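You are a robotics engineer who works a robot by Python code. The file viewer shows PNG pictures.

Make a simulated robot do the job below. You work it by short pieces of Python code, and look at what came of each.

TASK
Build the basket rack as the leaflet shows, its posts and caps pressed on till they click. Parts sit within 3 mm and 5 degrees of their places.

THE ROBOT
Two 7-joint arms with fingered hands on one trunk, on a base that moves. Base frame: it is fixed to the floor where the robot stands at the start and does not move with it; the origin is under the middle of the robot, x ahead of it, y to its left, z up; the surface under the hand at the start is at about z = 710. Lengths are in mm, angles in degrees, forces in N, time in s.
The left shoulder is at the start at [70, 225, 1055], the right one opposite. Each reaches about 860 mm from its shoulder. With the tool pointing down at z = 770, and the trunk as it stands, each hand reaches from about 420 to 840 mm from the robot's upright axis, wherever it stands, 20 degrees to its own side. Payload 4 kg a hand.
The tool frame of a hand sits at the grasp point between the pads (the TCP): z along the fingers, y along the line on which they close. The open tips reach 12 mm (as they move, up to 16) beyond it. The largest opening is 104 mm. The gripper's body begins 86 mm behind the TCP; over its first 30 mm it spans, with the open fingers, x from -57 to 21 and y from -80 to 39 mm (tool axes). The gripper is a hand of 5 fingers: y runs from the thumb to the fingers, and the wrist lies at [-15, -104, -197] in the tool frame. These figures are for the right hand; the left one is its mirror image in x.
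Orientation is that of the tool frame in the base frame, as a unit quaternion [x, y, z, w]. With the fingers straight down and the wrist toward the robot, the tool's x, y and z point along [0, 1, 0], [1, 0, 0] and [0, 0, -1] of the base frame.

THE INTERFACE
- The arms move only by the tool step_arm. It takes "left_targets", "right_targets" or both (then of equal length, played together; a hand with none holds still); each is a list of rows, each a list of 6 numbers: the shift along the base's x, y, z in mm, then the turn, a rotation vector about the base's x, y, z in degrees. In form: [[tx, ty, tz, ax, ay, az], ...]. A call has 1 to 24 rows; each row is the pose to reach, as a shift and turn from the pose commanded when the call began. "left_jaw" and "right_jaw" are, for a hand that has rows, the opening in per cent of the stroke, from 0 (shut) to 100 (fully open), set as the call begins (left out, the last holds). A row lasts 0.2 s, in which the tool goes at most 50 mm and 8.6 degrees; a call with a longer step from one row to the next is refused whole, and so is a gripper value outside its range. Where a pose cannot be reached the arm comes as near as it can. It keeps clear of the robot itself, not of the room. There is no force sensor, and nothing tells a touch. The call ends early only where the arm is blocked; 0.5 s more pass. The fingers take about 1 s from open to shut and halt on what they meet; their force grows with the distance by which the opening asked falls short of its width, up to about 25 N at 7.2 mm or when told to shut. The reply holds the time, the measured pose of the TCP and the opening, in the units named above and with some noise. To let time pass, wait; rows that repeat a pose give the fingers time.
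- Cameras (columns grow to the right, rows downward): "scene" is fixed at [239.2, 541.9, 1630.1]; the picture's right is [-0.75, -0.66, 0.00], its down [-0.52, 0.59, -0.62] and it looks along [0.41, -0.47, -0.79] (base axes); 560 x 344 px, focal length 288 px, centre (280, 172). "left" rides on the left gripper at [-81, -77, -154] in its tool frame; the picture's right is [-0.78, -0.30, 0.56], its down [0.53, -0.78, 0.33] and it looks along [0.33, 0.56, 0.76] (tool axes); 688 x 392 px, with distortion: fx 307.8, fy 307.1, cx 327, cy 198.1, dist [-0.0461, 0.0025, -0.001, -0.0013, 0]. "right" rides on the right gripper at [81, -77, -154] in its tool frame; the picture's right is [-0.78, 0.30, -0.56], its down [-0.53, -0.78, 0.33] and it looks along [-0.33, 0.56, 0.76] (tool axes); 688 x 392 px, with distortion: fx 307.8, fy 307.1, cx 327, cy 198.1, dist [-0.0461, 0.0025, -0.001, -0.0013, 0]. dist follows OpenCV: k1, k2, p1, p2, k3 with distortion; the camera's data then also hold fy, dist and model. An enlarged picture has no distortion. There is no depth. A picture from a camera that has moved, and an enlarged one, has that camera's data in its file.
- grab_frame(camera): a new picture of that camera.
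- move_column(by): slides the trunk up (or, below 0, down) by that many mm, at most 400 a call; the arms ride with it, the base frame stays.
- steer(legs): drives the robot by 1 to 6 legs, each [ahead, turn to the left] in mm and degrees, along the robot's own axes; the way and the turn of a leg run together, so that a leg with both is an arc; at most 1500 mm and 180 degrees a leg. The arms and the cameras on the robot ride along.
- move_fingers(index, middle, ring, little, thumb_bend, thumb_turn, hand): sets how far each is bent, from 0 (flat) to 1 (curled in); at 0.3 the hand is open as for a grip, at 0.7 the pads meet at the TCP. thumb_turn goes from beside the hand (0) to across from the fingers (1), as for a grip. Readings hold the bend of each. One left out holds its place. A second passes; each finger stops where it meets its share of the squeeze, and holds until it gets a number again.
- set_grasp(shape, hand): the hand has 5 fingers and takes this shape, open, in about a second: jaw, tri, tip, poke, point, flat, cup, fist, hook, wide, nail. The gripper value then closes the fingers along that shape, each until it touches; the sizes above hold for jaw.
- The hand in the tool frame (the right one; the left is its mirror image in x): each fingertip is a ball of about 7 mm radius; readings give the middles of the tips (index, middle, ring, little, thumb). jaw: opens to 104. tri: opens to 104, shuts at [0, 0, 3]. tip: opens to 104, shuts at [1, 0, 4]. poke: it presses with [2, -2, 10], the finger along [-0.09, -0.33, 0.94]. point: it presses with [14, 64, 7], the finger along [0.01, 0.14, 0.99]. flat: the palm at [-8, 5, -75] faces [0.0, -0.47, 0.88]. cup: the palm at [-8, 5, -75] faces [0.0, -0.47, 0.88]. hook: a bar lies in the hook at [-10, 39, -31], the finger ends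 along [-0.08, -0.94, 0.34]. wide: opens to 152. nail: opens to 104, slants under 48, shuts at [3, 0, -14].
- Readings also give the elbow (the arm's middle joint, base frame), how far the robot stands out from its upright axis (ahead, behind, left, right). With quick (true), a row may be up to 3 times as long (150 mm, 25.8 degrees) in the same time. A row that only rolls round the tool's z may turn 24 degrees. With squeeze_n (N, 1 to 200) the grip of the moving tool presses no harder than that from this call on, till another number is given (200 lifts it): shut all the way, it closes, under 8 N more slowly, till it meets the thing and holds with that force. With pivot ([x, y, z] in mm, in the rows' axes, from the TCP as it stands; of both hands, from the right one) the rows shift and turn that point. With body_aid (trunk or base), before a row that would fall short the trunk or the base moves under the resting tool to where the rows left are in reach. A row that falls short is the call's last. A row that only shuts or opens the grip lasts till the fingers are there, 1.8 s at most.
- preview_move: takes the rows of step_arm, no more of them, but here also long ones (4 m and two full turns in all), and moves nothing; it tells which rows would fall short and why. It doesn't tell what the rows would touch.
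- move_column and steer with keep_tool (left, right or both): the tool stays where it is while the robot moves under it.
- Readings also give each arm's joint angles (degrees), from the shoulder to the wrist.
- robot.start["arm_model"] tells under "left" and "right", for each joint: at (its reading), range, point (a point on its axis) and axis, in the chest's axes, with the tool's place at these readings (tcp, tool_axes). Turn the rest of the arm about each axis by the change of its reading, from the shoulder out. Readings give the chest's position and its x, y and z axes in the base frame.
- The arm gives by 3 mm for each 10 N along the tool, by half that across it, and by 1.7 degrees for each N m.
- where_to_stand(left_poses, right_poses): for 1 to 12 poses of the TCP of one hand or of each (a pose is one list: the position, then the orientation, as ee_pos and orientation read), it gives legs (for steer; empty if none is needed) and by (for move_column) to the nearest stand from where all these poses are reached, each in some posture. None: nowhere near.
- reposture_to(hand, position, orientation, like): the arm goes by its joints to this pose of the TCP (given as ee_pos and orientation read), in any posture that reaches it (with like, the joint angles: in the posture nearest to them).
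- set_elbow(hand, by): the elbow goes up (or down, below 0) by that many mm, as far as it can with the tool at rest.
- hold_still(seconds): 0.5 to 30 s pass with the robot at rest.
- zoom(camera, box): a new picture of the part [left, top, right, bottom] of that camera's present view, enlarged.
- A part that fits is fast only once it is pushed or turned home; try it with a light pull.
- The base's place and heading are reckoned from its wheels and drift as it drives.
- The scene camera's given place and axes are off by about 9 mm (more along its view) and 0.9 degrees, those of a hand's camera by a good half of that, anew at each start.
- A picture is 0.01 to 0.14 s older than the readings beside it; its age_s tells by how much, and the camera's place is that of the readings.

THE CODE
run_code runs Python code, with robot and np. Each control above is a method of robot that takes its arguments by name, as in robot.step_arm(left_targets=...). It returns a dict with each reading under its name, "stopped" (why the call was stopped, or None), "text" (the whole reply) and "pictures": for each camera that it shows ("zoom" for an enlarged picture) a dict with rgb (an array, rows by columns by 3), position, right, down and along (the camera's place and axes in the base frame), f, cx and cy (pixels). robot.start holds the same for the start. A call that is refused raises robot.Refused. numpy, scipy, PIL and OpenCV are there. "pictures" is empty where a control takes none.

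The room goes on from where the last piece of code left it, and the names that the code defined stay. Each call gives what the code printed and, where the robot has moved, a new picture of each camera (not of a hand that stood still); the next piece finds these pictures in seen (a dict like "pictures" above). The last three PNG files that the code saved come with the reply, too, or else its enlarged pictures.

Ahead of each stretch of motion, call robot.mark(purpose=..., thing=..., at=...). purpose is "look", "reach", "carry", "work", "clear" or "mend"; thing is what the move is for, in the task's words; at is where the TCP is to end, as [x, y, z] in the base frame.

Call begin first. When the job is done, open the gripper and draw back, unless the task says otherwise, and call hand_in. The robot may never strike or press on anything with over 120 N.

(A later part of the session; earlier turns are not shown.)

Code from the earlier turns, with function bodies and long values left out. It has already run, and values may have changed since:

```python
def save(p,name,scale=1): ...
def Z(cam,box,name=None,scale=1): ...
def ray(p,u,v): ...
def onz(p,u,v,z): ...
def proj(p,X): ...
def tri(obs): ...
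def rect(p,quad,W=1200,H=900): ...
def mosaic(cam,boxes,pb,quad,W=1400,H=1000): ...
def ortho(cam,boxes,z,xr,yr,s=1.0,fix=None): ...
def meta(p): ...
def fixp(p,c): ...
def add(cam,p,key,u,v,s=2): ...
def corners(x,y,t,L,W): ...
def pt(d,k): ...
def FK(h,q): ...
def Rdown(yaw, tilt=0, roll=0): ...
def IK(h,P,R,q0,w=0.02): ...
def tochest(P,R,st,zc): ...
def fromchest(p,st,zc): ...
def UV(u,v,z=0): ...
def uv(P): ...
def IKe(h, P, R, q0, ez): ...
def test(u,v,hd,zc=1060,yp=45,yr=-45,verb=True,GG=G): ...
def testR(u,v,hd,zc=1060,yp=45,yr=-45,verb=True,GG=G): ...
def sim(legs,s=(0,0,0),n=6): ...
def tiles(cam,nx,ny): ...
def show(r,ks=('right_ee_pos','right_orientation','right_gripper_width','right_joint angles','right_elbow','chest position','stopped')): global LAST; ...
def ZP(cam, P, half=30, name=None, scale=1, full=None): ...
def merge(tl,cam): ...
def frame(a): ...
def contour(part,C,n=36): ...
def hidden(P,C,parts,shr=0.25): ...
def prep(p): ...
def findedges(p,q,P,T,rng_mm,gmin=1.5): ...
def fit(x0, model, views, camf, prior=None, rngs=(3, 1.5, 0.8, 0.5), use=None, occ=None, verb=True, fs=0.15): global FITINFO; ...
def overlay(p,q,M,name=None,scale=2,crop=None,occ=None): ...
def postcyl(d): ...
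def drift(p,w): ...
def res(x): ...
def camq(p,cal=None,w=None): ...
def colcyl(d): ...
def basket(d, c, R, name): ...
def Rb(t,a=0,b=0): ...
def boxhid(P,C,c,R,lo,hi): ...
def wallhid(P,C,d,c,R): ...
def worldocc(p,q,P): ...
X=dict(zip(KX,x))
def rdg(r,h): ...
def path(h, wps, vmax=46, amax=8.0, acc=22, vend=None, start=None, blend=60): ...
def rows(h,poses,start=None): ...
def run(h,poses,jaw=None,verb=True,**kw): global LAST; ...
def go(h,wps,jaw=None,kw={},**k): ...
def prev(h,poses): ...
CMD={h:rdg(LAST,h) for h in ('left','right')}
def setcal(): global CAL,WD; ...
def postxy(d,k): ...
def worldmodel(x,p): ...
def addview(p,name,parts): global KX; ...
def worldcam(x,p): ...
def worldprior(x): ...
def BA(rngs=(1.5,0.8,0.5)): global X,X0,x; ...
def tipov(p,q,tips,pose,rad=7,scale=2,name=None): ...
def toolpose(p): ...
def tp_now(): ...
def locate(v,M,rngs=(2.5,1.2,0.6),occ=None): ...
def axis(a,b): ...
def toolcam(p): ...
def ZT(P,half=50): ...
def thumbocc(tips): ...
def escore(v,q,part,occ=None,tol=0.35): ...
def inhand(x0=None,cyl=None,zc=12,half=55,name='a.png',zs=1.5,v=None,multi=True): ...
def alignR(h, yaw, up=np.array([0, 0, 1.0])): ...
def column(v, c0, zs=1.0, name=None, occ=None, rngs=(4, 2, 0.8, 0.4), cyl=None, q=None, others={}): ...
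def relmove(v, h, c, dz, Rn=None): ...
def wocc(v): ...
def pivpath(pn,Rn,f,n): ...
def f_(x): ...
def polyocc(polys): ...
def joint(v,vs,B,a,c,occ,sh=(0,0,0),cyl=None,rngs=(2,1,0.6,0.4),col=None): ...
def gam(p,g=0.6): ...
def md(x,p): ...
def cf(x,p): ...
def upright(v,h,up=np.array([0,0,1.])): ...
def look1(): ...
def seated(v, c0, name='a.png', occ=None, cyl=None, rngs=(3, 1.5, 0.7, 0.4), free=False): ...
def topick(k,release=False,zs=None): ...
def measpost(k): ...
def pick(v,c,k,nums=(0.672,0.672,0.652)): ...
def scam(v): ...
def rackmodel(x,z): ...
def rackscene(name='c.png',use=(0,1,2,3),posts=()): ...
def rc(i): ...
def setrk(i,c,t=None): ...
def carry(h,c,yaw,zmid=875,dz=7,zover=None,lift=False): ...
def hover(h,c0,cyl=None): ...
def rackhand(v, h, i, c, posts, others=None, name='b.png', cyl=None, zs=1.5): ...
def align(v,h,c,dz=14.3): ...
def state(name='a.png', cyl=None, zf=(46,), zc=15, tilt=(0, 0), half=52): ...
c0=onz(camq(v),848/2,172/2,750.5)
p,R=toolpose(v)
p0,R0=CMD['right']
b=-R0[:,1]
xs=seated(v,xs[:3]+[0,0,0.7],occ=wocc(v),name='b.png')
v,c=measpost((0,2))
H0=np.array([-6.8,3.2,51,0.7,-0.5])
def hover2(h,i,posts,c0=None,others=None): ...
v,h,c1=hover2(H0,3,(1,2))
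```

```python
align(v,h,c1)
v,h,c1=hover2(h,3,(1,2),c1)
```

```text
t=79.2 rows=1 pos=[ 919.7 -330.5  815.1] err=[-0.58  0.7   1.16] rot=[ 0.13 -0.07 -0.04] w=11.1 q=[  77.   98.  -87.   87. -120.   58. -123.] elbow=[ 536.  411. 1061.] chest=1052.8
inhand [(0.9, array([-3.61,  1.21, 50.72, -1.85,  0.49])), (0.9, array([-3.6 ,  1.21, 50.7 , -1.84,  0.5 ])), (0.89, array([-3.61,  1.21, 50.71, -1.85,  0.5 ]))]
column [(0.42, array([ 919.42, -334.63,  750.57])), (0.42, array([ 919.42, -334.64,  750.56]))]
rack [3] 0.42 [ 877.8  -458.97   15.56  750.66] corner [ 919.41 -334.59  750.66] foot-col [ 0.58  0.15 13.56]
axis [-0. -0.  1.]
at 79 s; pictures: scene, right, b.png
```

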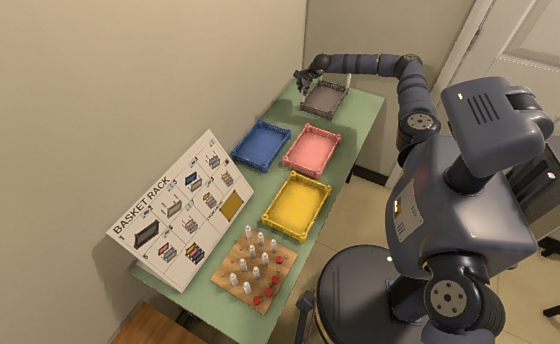

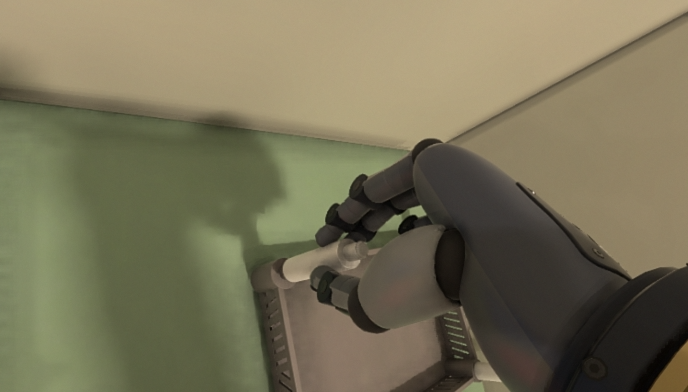

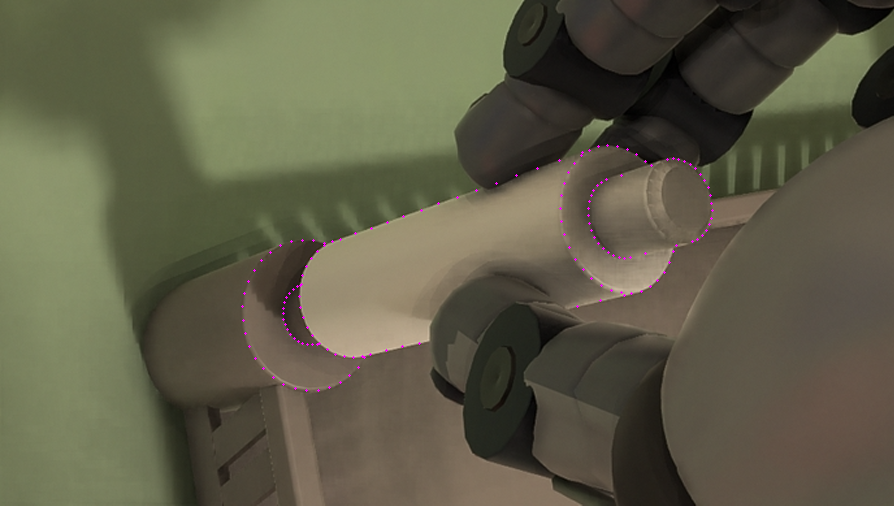

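```python
def press(v,h,c,over=5.5):
    p,R=toolpose(v);dz=(p+R@h[:3]-c)[2]
    pn,Rn=relmove(v,h,c,0)
    robot.mark(purpose='work',thing='post',at=[float(a) for a in pn])
    r=run('right',[(pn+[0,0,z],Rn) for z in (min(dz-1,13),9,3,-2,-over)]);print(r['right_fingertips'])
press(v,h,c1)
v,h,g=state(zf=(47,))
```

```text
t=80.7 rows=5 pos=[ 919.3 -330.3  795.5] err=[-0.4   1.05  0.62] rot=[-0.06 -0.2  -0.04] w=13.8 q=[  75.   98.  -88.   86. -121.   55. -121.] elbow=[ 535.  409. 1060.] chest=1052.7
[[5.0, 12.4, 4.4], [-11.4, 10.4, 3.9], [-24.4, -6.9, -55.4], [-37.1, -8.2, -61.9], [-0.3, -15.9, 5.4]]
gap 0.72 scores 0.8 0.87 inhand [-4.33  0.39 44.87 -1.7   0.95] foot [ 917.36 -336.83  751.67] axis [ 0. -0.  1.]
at 81 s; pictures: scene, right, a.png
```

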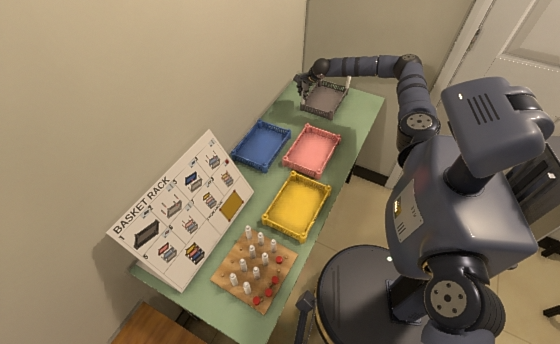

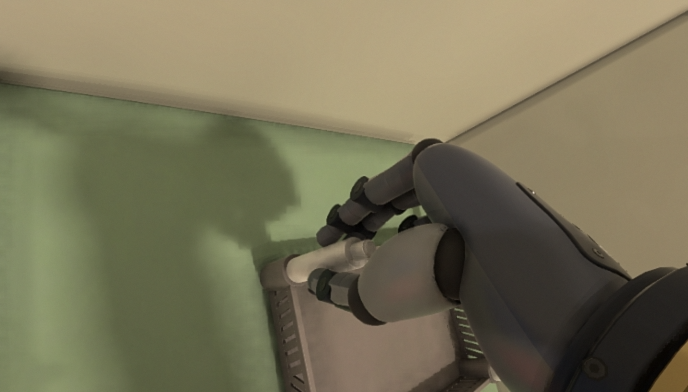

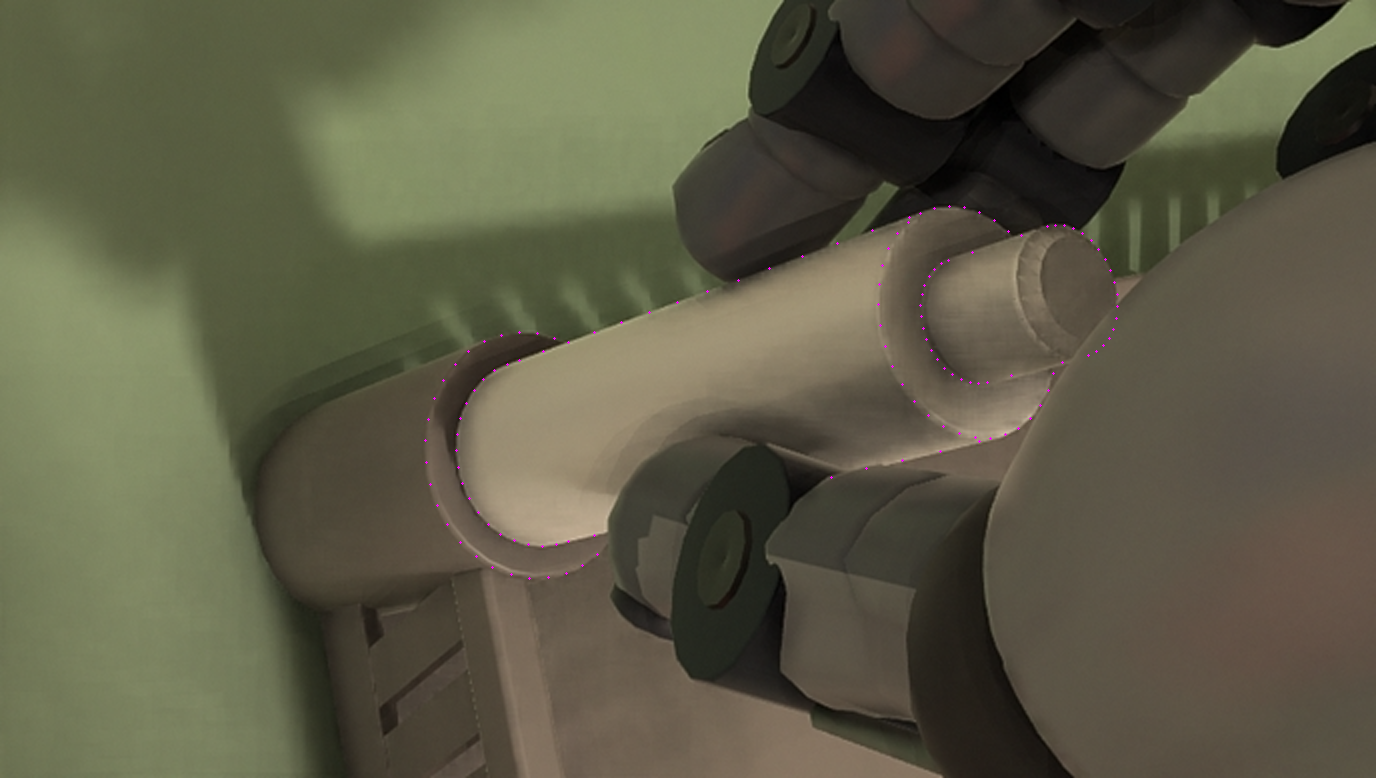

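```python
def pull(dz=5,**k):
    p0,R0=CMD['right']
    r=run('right',[(p0+[0,0,z],R0) for z in (dz/2,dz)]);print(r['right_fingertips'])
    return state(**k)
v,h,g=pull(zf=(45,))
```

```text
t=81.7 rows=2 pos=[ 919.6 -330.9  799.3] err=[-0.1   0.45 -0.58] rot=[ 0.03 -0.13  0.05] w=11.6 q=[  76.   98.  -88.   86. -121.   55. -121.] elbow=[ 535.  409. 1060.] chest=1052.8
[[7.3, 12.8, 4.4], [-12.5, 12.9, 1.9], [-24.4, -6.9, -55.4], [-37.1, -8.2, -61.9], [0.7, -12.8, 1.7]]
gap 0.75 scores 0.79 0.82 inhand [-3.33  2.65 41.72 -3.03  1.87] foot [ 919.74 -335.82  757.59] axis [ 0.01 -0.03  1.  ]
at 82 s; pictures: scene, right, a.png
```

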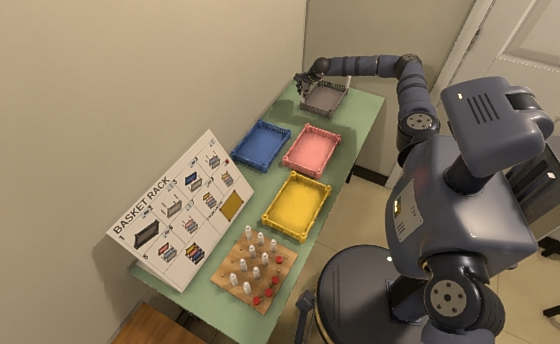

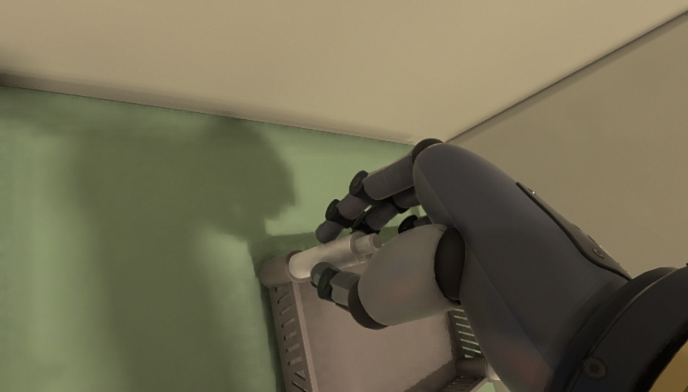

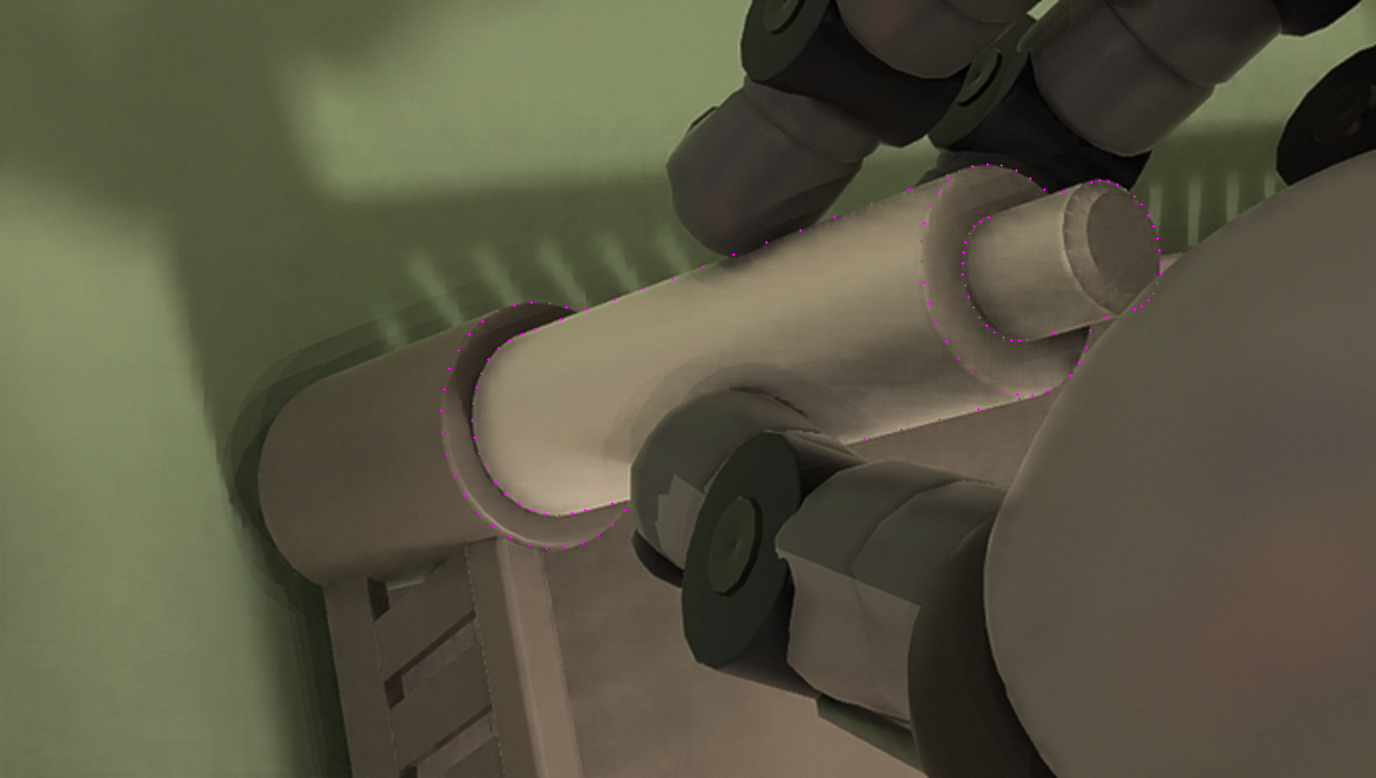

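```python
def setdown(dz):
    p0,R0=CMD['right'];run('right',[(p0+[0,0,-dz],R0)])
def nextpost(k,dz):
    setdown(dz)
    robot.mark(purpose='reach',thing='post',at=[*postxy(X,k),770])
    r=run('right',topick(k,release=True),jaw=36)
    v,c=measpost(k);print(c,c-np.r_[postxy(X,k),X['zb']]);return v,c
v,c=nextpost((0,3),5)
rackscene(posts=(1,2,3),use=(1,2,3))
```

```text
t=82.4 rows=1 pos=[ 918.1 -331.7  795.3] err=[-1.6  -0.35  0.42] rot=[ 0.03 -0.13  0.05] w=13.4 q=[  75.   98.  -88.   86. -121.   54. -121.] elbow=[ 539.  411. 1059.] chest=1052.8
t=86.6 rows=18 pos=[604.  308.  820.2] err=[-1.51  0.8   0.2 ] rot=[-0.    0.   -0.07] w=37.3 q=[  81.   29.  -86.  108. -130.   72. -118.] elbow=[ 245.  634. 1012.] chest=1055.5
n 526 med|r| mm 0.198 inl 0.69
[610.94 306.58 721.16] [-0.03  0.1   2.05]
n 298 med|r| mm 0.367 inl 0.38
rack [ 875.16 -459.81   16.18] [[774.3523551838026, -375.90759079975777], [834.9064934732138, -584.6323125870564], [975.9762749609723, -543.7058761615148], [915.4221366715611, -334.98115437421615]]
at 87 s; pictures: scene, right, a.png, c.png
```

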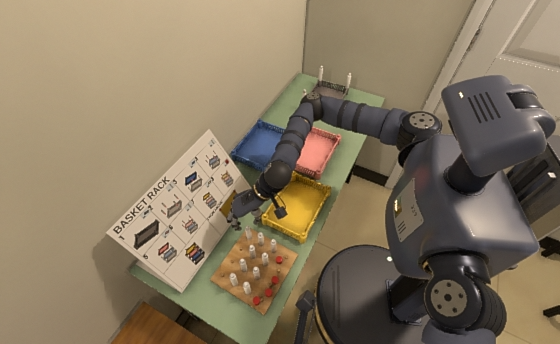

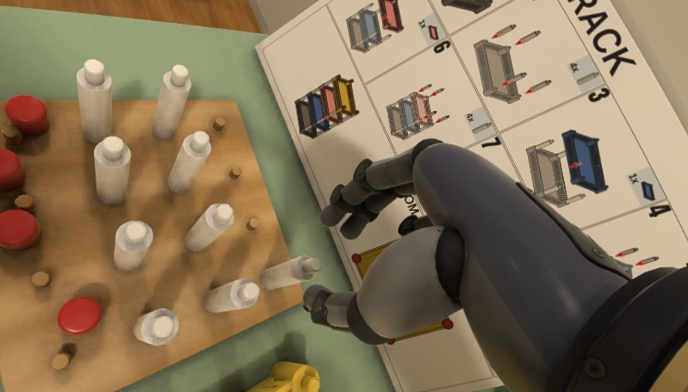

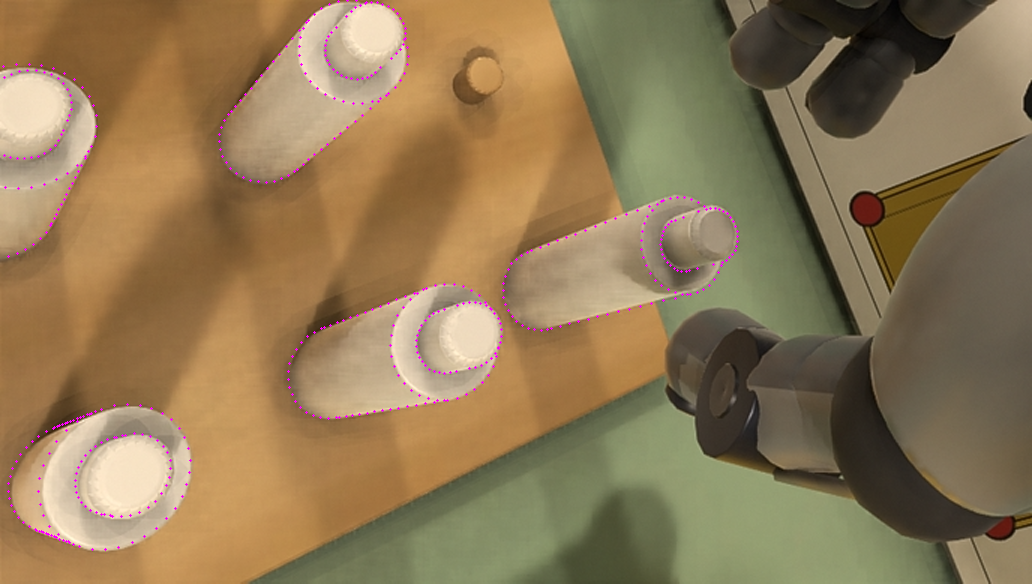

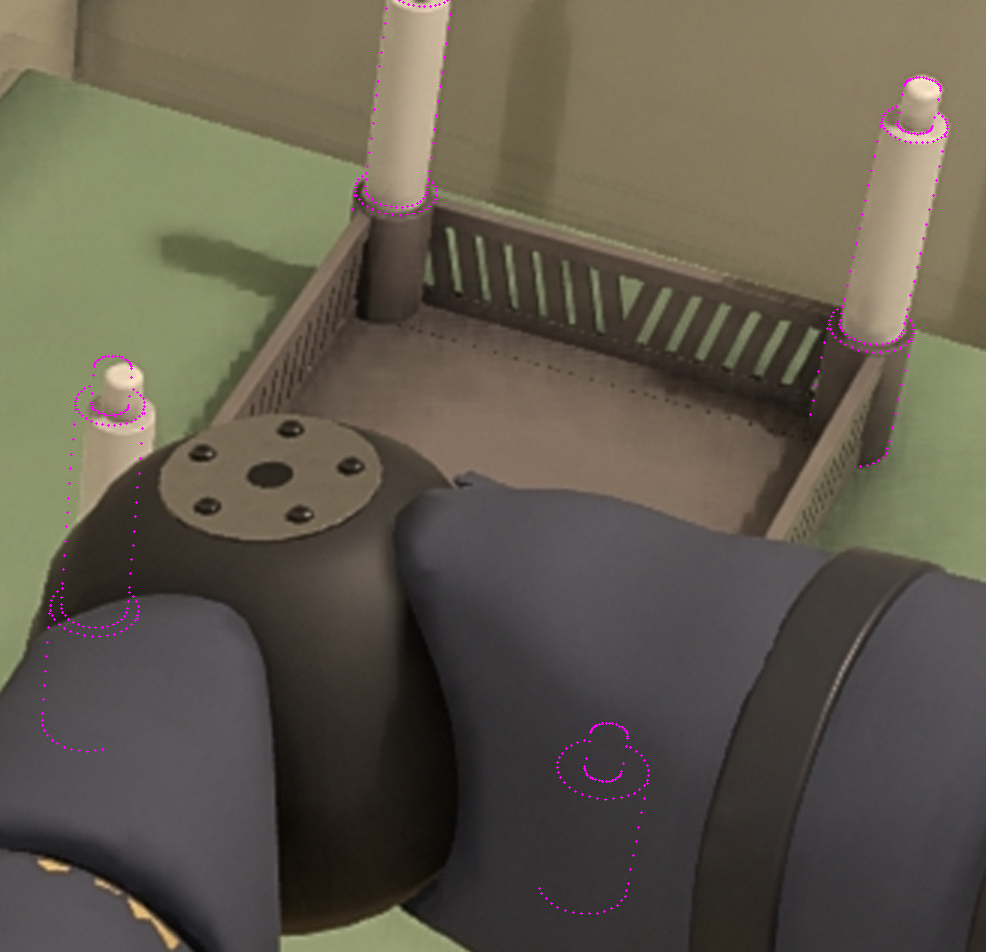

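```python
H0=np.array([-5.2,2.2,51,-0.5,0])
pick(v,c,(0,3))
robot.mark(purpose='carry',thing='post',at=[*rc(0)[:2],801])
carry(H0,rc(0)+[0,0,1],-25,lift=True,dz=10)
v,h,c1=hover2(H0,0,(1,2,3))
```

```text
t=87.6 rows=3 pos=[604.9 307.3 771.3] err=[-1.19  1.71  0.21] rot=[-0.1  -0.01 -0.07] w=37.3 q=[  76.   29.  -89.  106. -136.   68. -117.] elbow=[247. 632. 986.] chest=1055.5
{'time_s': 88.9, 'right_fingertips': [[6.4, 10.3, 2.9], [-11.4, 11.2, 3.4], [-24.4, -6.9, -55.4], [-37.1, -8.2, -61.9], [0.6, -17.0, 3.7]], 'right_bend': [0.69, 0.67, 0.95, 0.96, 0.64, 1.0], 'right_gripper_width': 12.0}
t=93.0 rows=18 pos=[ 773.2 -370.5  824.8] err=[-1.54 -0.64  0.76] rot=[ 0.11  0.11 -0.07] w=10.7 q=[  82.  123.  -92.  115. -124.   61. -115.] elbow=[ 550.  266. 1078.] chest=1055.4
[[6.9, 10.3, 3.7], [-10.8, 13.4, 3.7], [-24.4, -6.9, -55.4], [-37.1, -8.2, -61.9], [0.1, -14.2, 3.0]]
inhand [(0.84, array([-5.32,  2.7 , 51.21, -0.37, -0.09])), (0.83, array([-5.24,  2.61, 50.96, -0.28, -0.14])), (0.82, array([-5.26,  2.64, 51.02, -0.29, -0.13]))]
column [(0.49, array([ 771.82, -378.9 ,  750.23])), (0.49, array([ 771.82, -378.89,  750.25]))]
rack [0, 2, 3] 3.25 [ 873.77 -460.61   17.13  751.39] corner [ 771.58 -378.4   751.39] foot-col [ 1.55  1.44 21.73]
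axis [0. 0. 1.]
at 93 s; pictures: scene, right, b.png
```

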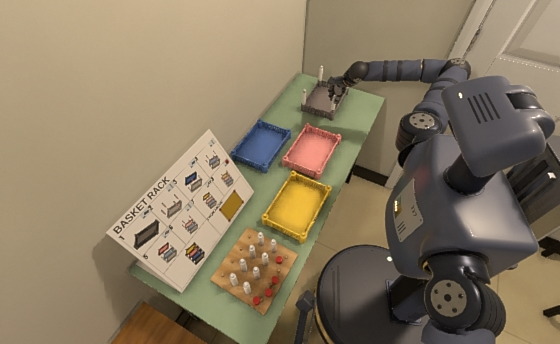

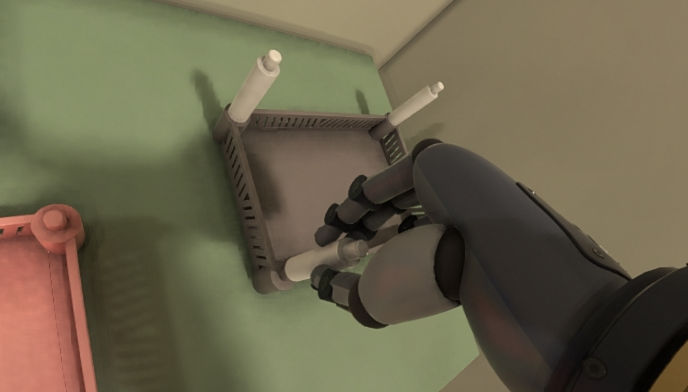

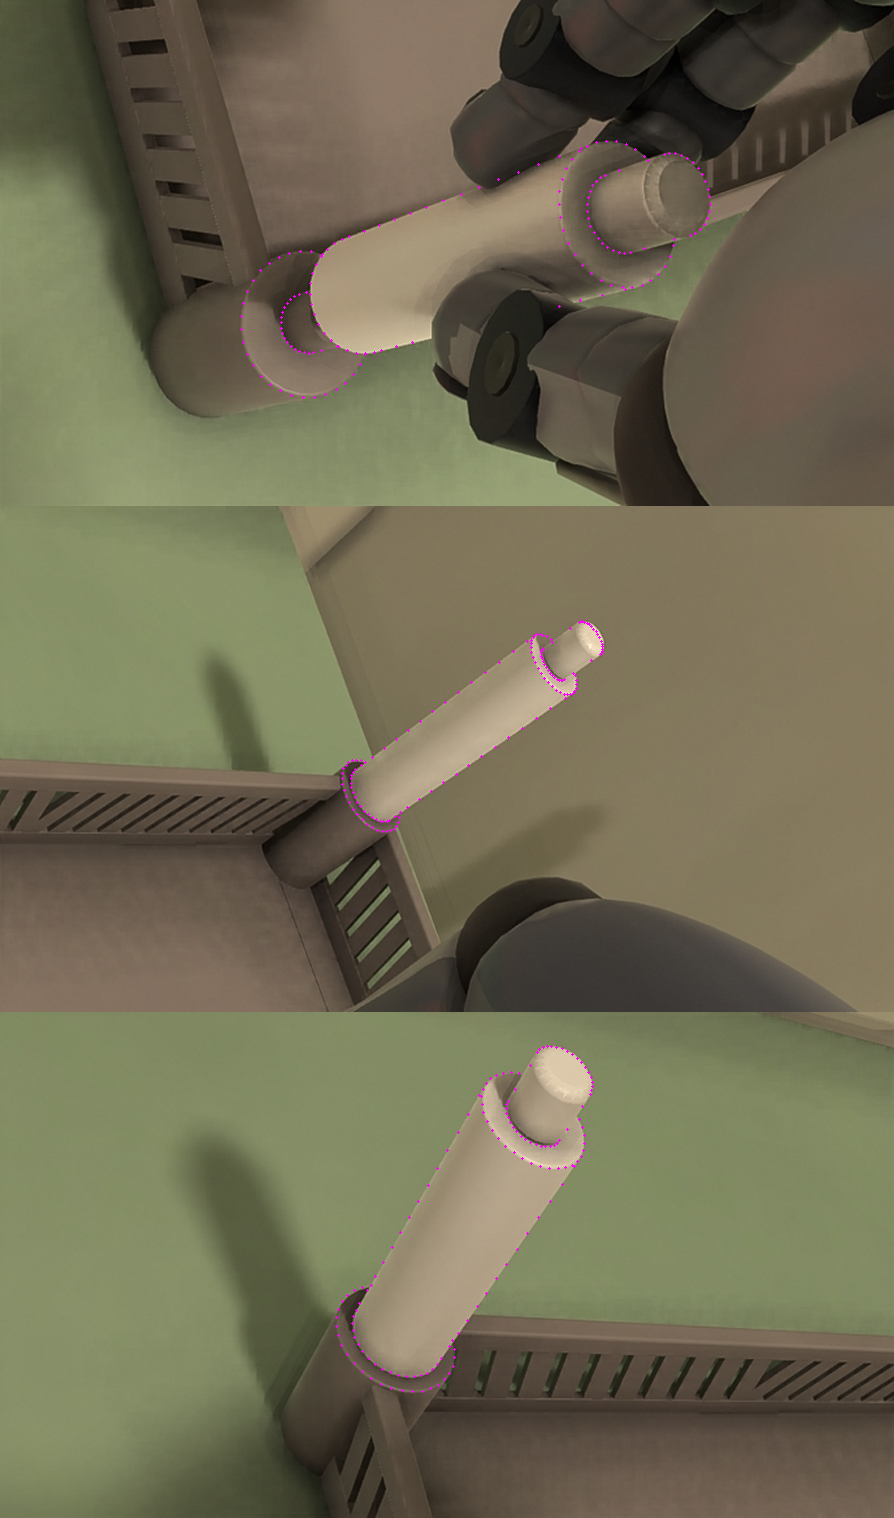

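```python
def press(v,h,c,over=5.5,thing='post',zs=(15,11,4,-2)):
    pn,Rn=relmove(v,h,c,0,upright(v,h))
    robot.mark(purpose='work',thing=thing,at=[float(a) for a in pn])
    r=run('right',[(pn+[0,0,z],Rn) for z in tuple(zs)+(-over,)]);print(r['right_fingertips'])
press(v,h,c1)
v,h,g=state(zf=(46,))
```

```text
t=94.4 rows=5 pos=[ 771.9 -371.1  797.9] err=[-1.2   0.27  1.07] rot=[-0.03  0.32 -0.07] w=18.8 q=[  82.  123.  -98.  114. -127.   57. -112.] elbow=[ 550.  272. 1072.] chest=1053.5
[[4.3, 13.6, 4.5], [-10.2, 9.0, 4.3], [-24.4, -6.9, -55.4], [-37.1, -8.2, -61.9], [-1.2, -19.3, 3.8]]
Traceback (most recent call last):
  File "code76", line 6, in <module>
    v,h,g=state(zf=(46,))
          ~~~~~^^^^^^^^^^
  File "code63", line 17, in state
    xx=fit([g,0,0],md2,[v],lambda x,p:q,lambda x:x[1:]*10,rngs=(1,0.6,0.4),occ=occ,verb=False,use=lambda p,k:k==1)
ValueError: need at least one array to concatenate
at 94 s; pictures: scene, right, 442_zoom.png
```

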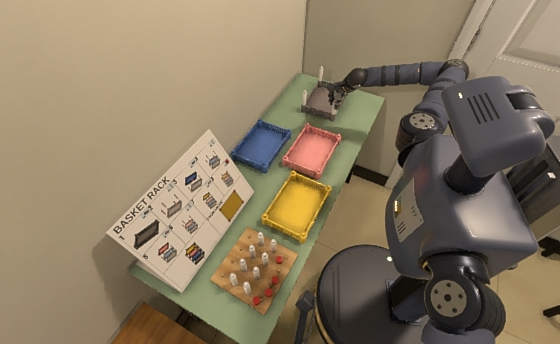

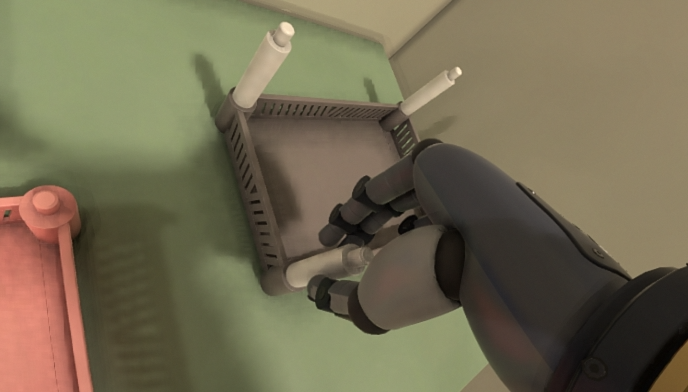

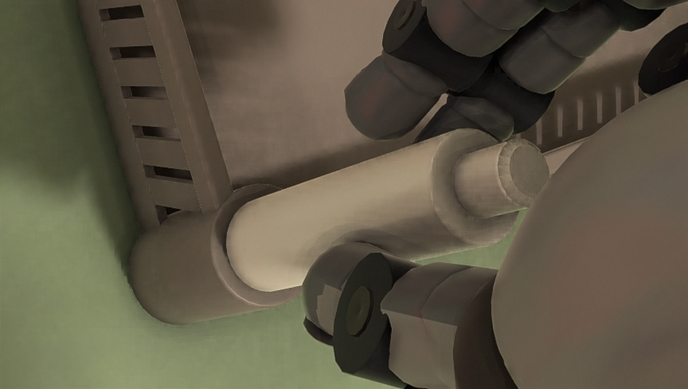

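```python
v=ZT([-3,0,15],52);v['thr']=0
xs=seated(v,c1+[-3,1,0],occ=wocc(v));p,R=toolpose(v);print(R.T@(xs[:3]-p))
```

```text
seated col,gap,tilt 1.08 [ 767.75 -375.41  752.3     0.62    0.08   -0.07   -0.     -0.  ]
[-5.87 -2.55 46.55]
at 94 s; pictures: a.png
```

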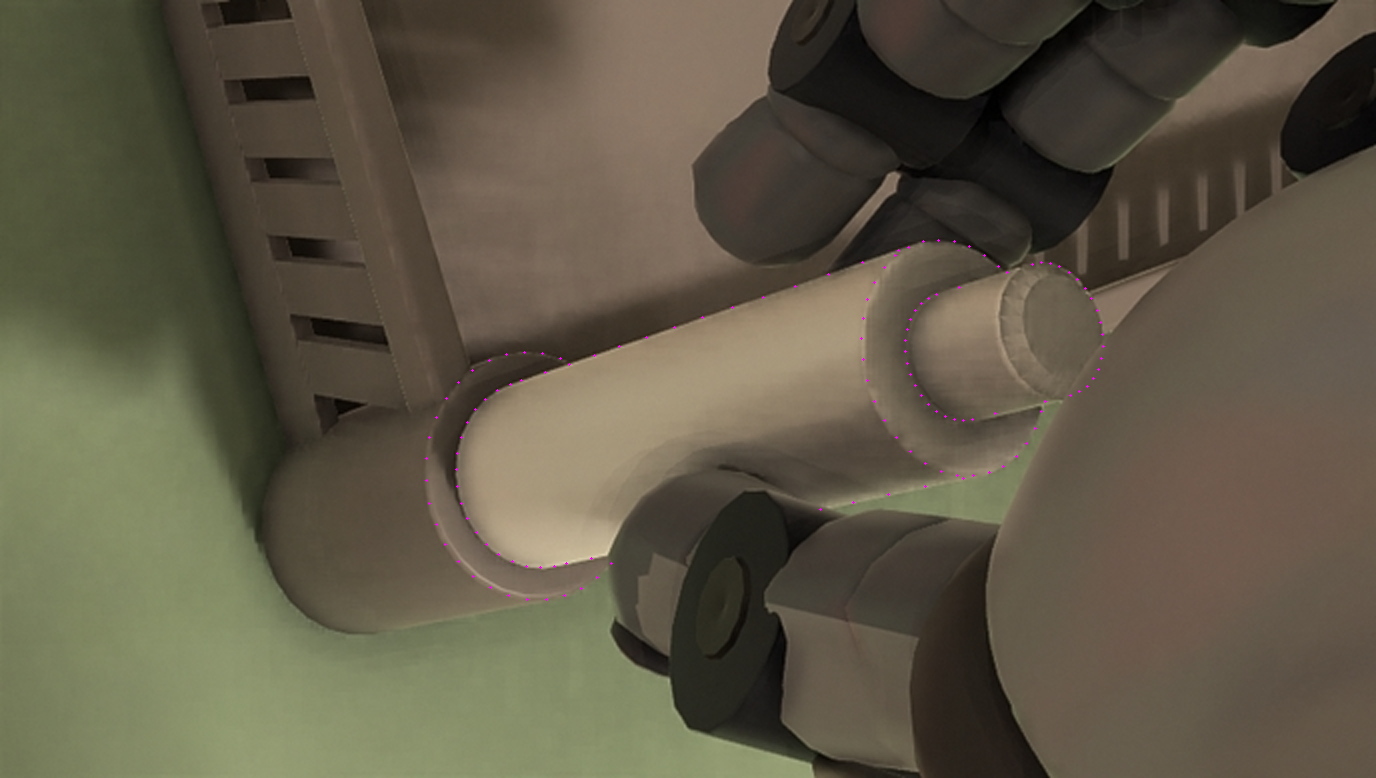

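```python
p0,R0=CMD['right']
r=run('right',[(p0+[0,0,z],R0) for z in (1.5,3,6)]);print(r['right_fingertips'])
def state(name='a.png',cyl=None,zf=(45,),zc=15,half=52):
    v=ZT([-3,1,zc],half);v['thr']=0;cyl=cyl or postcyl(X);q=toolcam(v)
    tp_=np.array(LAST['right_fingertips']);occ=thumbocc(tp_+[-2.9,1.2,-1.5])
    cx=(tp_[0,0]+tp_[1,0])/2-3.0;cy=tp_[4,1]+16.3
    p,R=toolpose(v);up=R.T@[0,0,1.];tilt=np.degrees(np.arctan(up[:2]/-up[2]))
    col=[(X['rc'],-X['hc'],0,1,0,0)];best=[]
    md=lambda x,p:{0:(x[:3],-axis(-x[3],-x[4]),cyl)}
    for z in zf:
      for dx,dy in ((0,0),(2.5,0),(-2.5,0),(0,2.5),(0,-2.5),(2,2),(-2,-2),(2,-2),(-2,2)):
        x0=np.r_[cx+dx,cy+dy,z,tilt]
        try: xx=fit(x0,md,[v],lambda x,p:q,lambda x:np.r_[(x[2]-z)*0.08,(x[3:]-tilt)*0.15],rngs=(2.5,1.2,0.6,0.4),occ=occ,verb=False)
        except ValueError: continue
        best.append((escore(v,q,md(xx,v)[0],occ),xx))
    best.sort(key=lambda b:-b[0]);s1,h2=best[0];part=md(h2,v)[0];a=part[1];best=[]
    md2=lambda x,p:{0:part,1:(h2[:3]-a*x[0]+[x[1],x[2],0],a,col)}
    o2=lambda p_,q_,P:occ(p_,q_,P)|hidden(P,q_['position'],[part])
    for g in (0.6,2.5,5,8,12.5):
        try: xx=fit([g,0,0],md2,[v],lambda x,p:q,lambda x:x[1:]*10,rngs=(1,0.6,0.4),occ=occ,verb=False,use=lambda p,k:k==1)
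        except ValueError: continue
        best.append((escore(v,q,md2(xx,v)[1],o2),xx))
    best.sort(key=lambda b:-b[0]);xx=best[0][1]
    print('gap',round(xx[0],2),'scores',round(s1,2),round(best[0][0],2),'inhand',h2,'foot',p+R@h2[:3],'axis',R@a)
    overlay(v,q,md2(xx,v),name,occ=occ)
    return v,h2,xx[0]
v,h,g=state()
```

```text
t=95.6 rows=3 pos=[ 772.3 -370.5  802.3] err=[-0.8   0.87 -0.53] rot=[-0.03  0.32 -0.07] w=12.9 q=[  82.  123.  -96.  114. -127.   58. -112.] elbow=[ 555.  267. 1078.] chest=1053.6
[[7.1, 9.1, 3.7], [-11.1, 9.5, 3.1], [-24.4, -6.9, -55.4], [-37.1, -8.2, -61.9], [0.2, -17.9, 2.8]]
gap 0.69 scores 0.75 0.82 inhand [-6.45 -3.65 46.57 -0.89  0.82] foot [ 766.23 -375.54  755.65] axis [ 0.01 -0.01  1.  ]
at 96 s; pictures: scene, right, a.png
```

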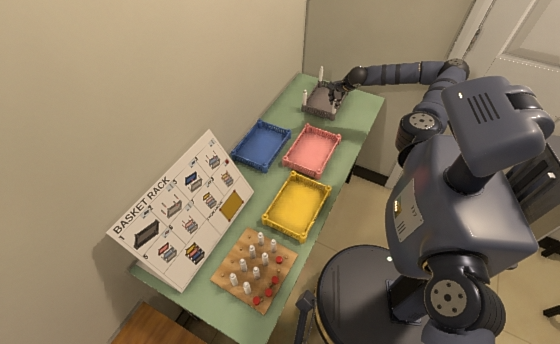

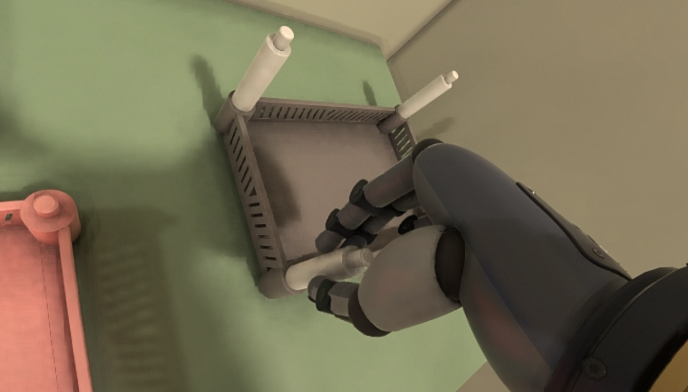

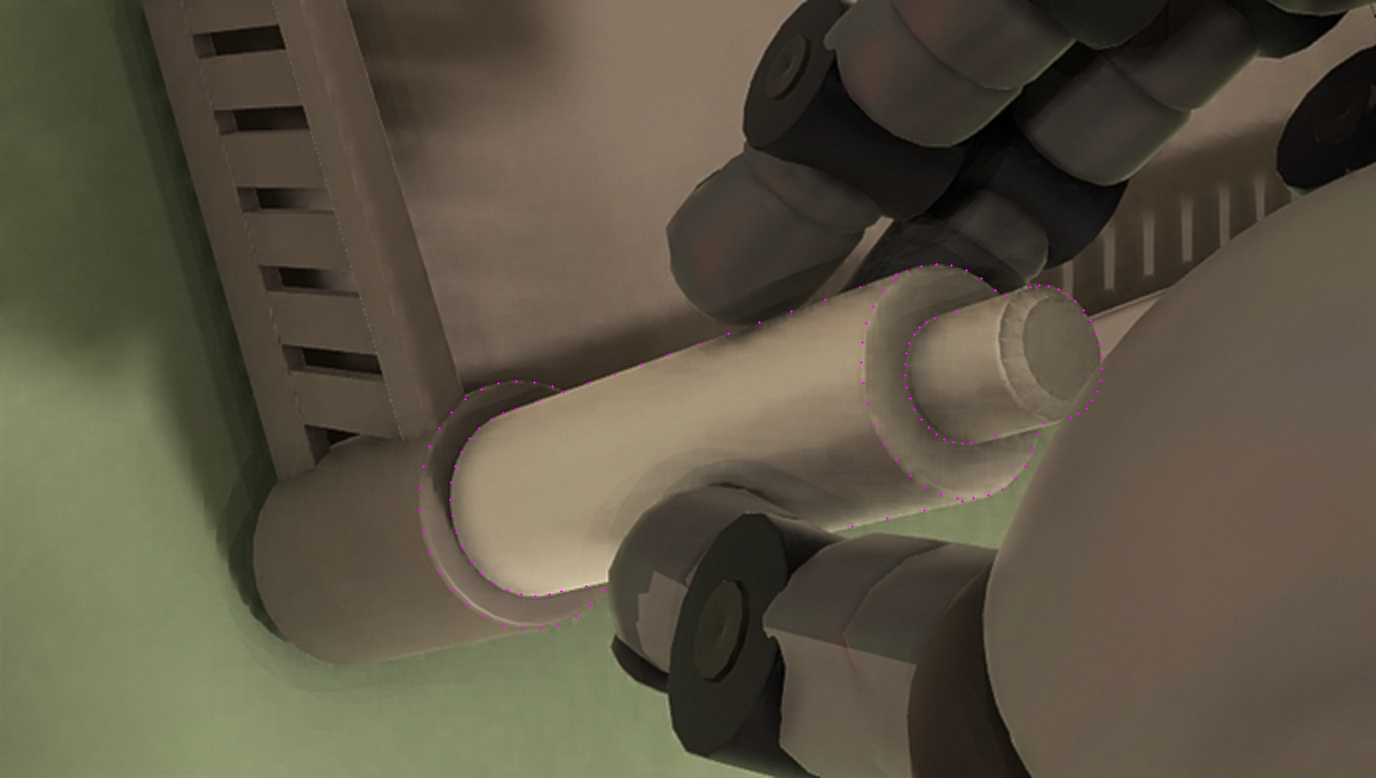

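```python
p0,R0=CMD['right'];d=np.array([-0.779,0.627,0])
robot.mark(purpose='mend',thing='grey basket',at=[float(a) for a in p0+d*58])
r=run('right',[(p0+d*s+[0,0,z],R0) for s,z in ((8,0),(22,0),(38,0),(52,-1),(58,-3.5))]);print(r['right_fingertips'])
v,h,g=state()
p,R=toolpose(v);c0=p+R@h[:3]-[0,0,0.7]
c1=rackhand(v,h,0,c0,(0,1,2,3))
```

```text
t=97.3 rows=5 pos=[ 726.8 -334.4  800.5] err=[-1.12  0.6   1.17] rot=[-0.03  0.32 -0.07] w=11.8 q=[  82.  127.  -98.  127. -132.   62. -104.] elbow=[ 546.  247. 1077.] chest=1052.4
[[5.7, 5.7, 3.5], [-9.8, 8.2, 3.1], [-24.4, -6.9, -55.4], [-37.1, -8.2, -61.9], [-1.3, -19.6, 3.4]]
gap 0.56 scores 0.75 0.79 inhand [-7.21 -3.63 48.19 -0.73  0.16] foot [ 720.38 -340.52  752.08] axis [ 0.   -0.01  1.  ]
rack [0, 2, 3] 4.09 [ 823.57 -421.09   17.86  752.15] corner [ 720.35 -340.18  752.15] foot-col [ 0.03 -0.34 -0.08]
at 97 s; pictures: scene, right, a.png, b.png
```

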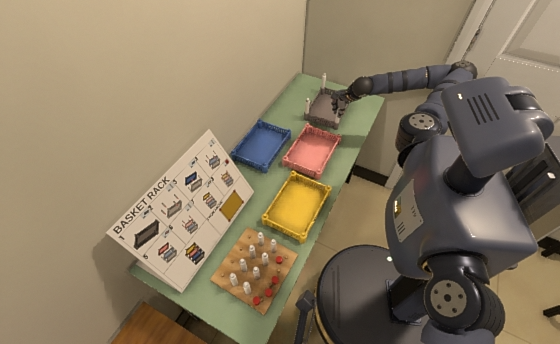

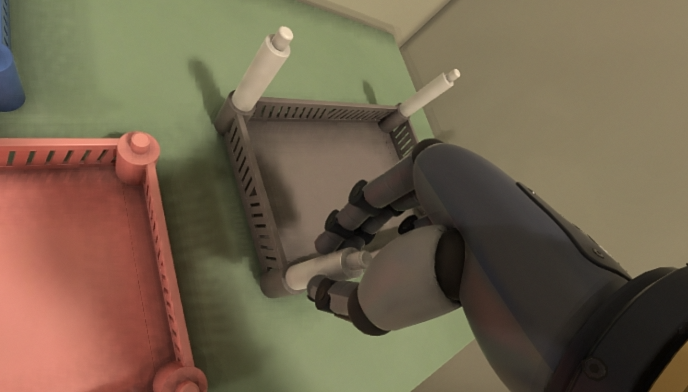

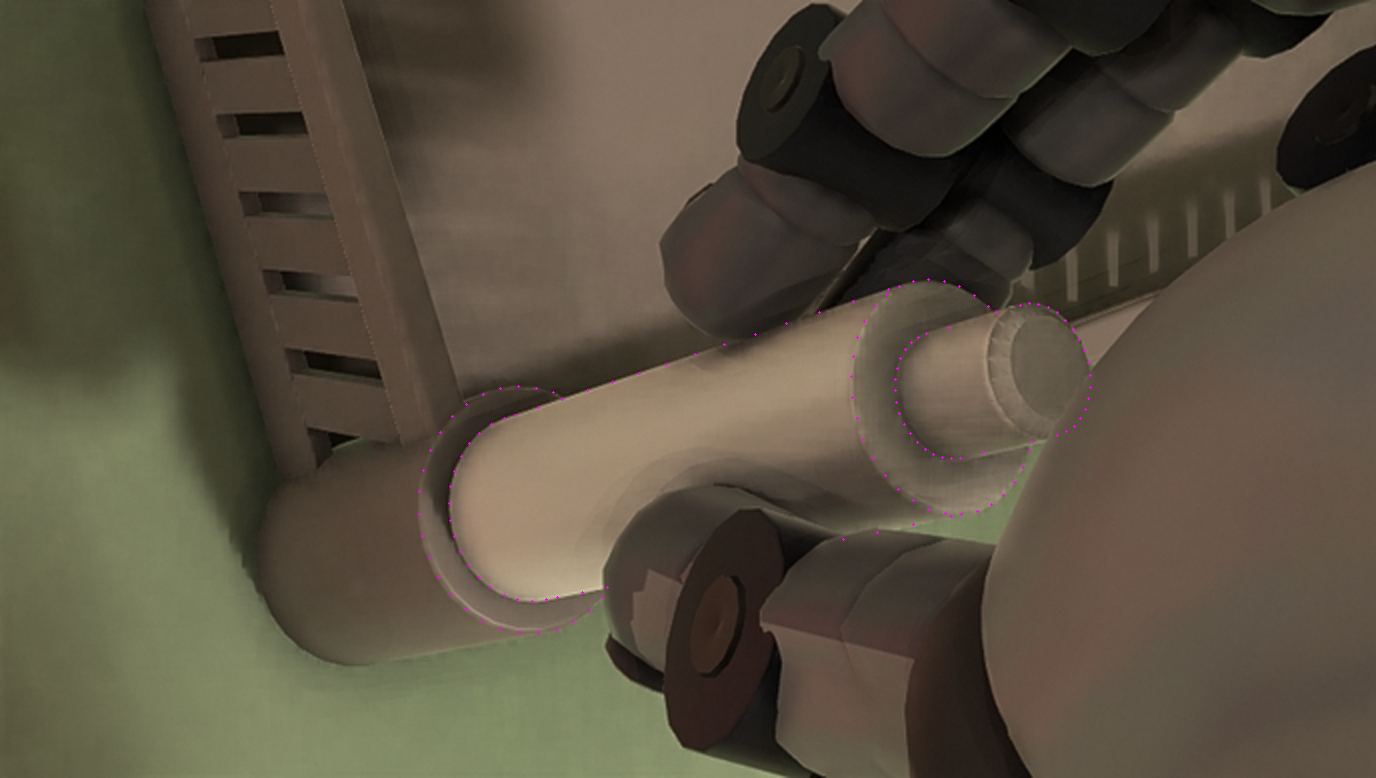

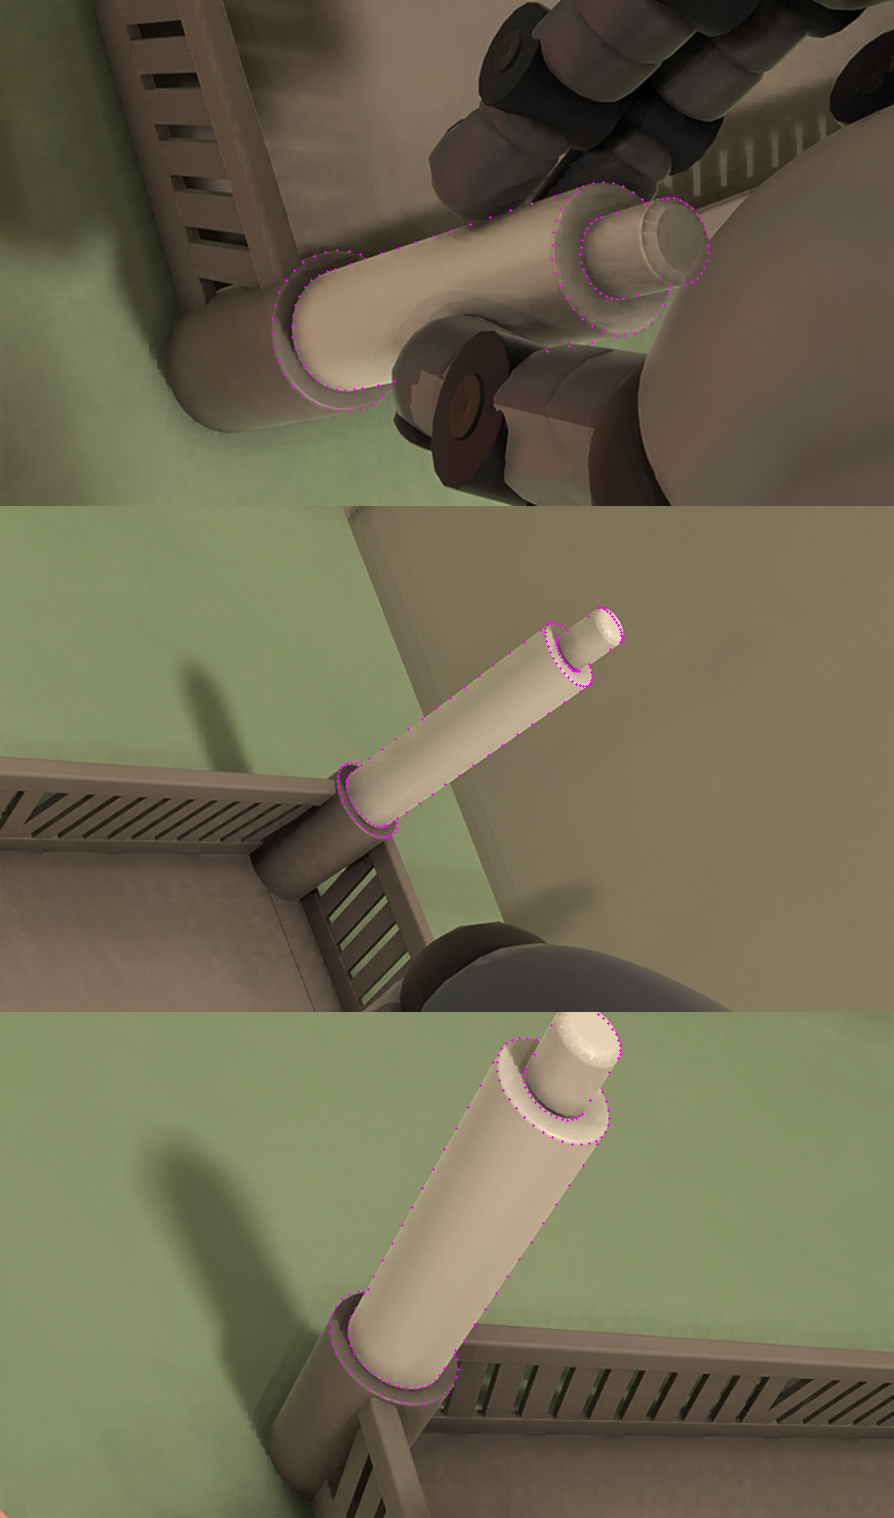

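```python
BC=np.array([X['b_x'],X['b_y'],0]);Rn=Rdown(X['b_t']);BO=np.array([-7,1.2,0])
p0,R0=CMD['right']
ps=[(p0,R0)]+path('right',[(p0+[0,0,55],R0,25),(BC+[-15,-40,850],None,60),(BC+[0,0,805]-Rn@BO,Rn)],vmax=49,acc=25)
prev('right',ps[::2]+[(BC+[0,0,730],Rn),(BC+[0,0,870],Rn),(np.array([850,-220,870]),Rn),(np.array([823,-421,870]),Rdown(18)),(np.array([823,-421,825]),Rdown(18))])
robot.mark(purpose='reach',thing='blue basket',at=[float(BC[0]),float(BC[1]),735])
r=run('right',ps,jaw=45)
r=robot.set_grasp(shape='wide',hand='right');show(r,('time_s','right_fingertips','right_bend','right_gripper_width'))
VB=merge(tiles('right',4,4),'right');VB['thr']=15
save(VB,'a.png',0.55)
save(ZP('scene',BC+[0,0,790],40),'b.png',2)
```

```text
right hand would fall short: row 10, 11 (row 10: joint 7 at its end (1 is at the shoulder); short by 112.0 mm and 1.0 degrees; another posture of the arm reaches the last pose; with body_aid the robot looks for a place from which the rows are in reach)
right fingertips at the last pose, as now bent (base frame): [[826.0, -413.0, 822.0], [833.0, -427.0, 822.0], [824.0, -446.0, 880.0], [826.0, -458.0, 887.0], [804.0, -427.0, 822.0]]
t=101.0 rows=11 pos=[879.  -14.9 805.6] err=[0.71 1.21 0.6 ] rot=[-0.09  0.07  0.08] w=46.6 q=[  77.   74.  -84.  100. -125.   61. -124.] elbow=[ 474.  522. 1035.] chest=1057.5
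{'time_s': 101.9, 'right_fingertips': [[6.2, 81.1, -12.8], [-11.1, 81.8, -11.8], [-28.4, 77.9, -13.2], [-47.1, 70.3, -28.7], [-1.1, -83.1, -12.8]], 'right_bend': [0.16, 0.17, 0.17, 0.13, 0.0, 1.0], 'right_gripper_width': 150.3}
at 102 s; pictures: scene, right, a.png, b.png
```

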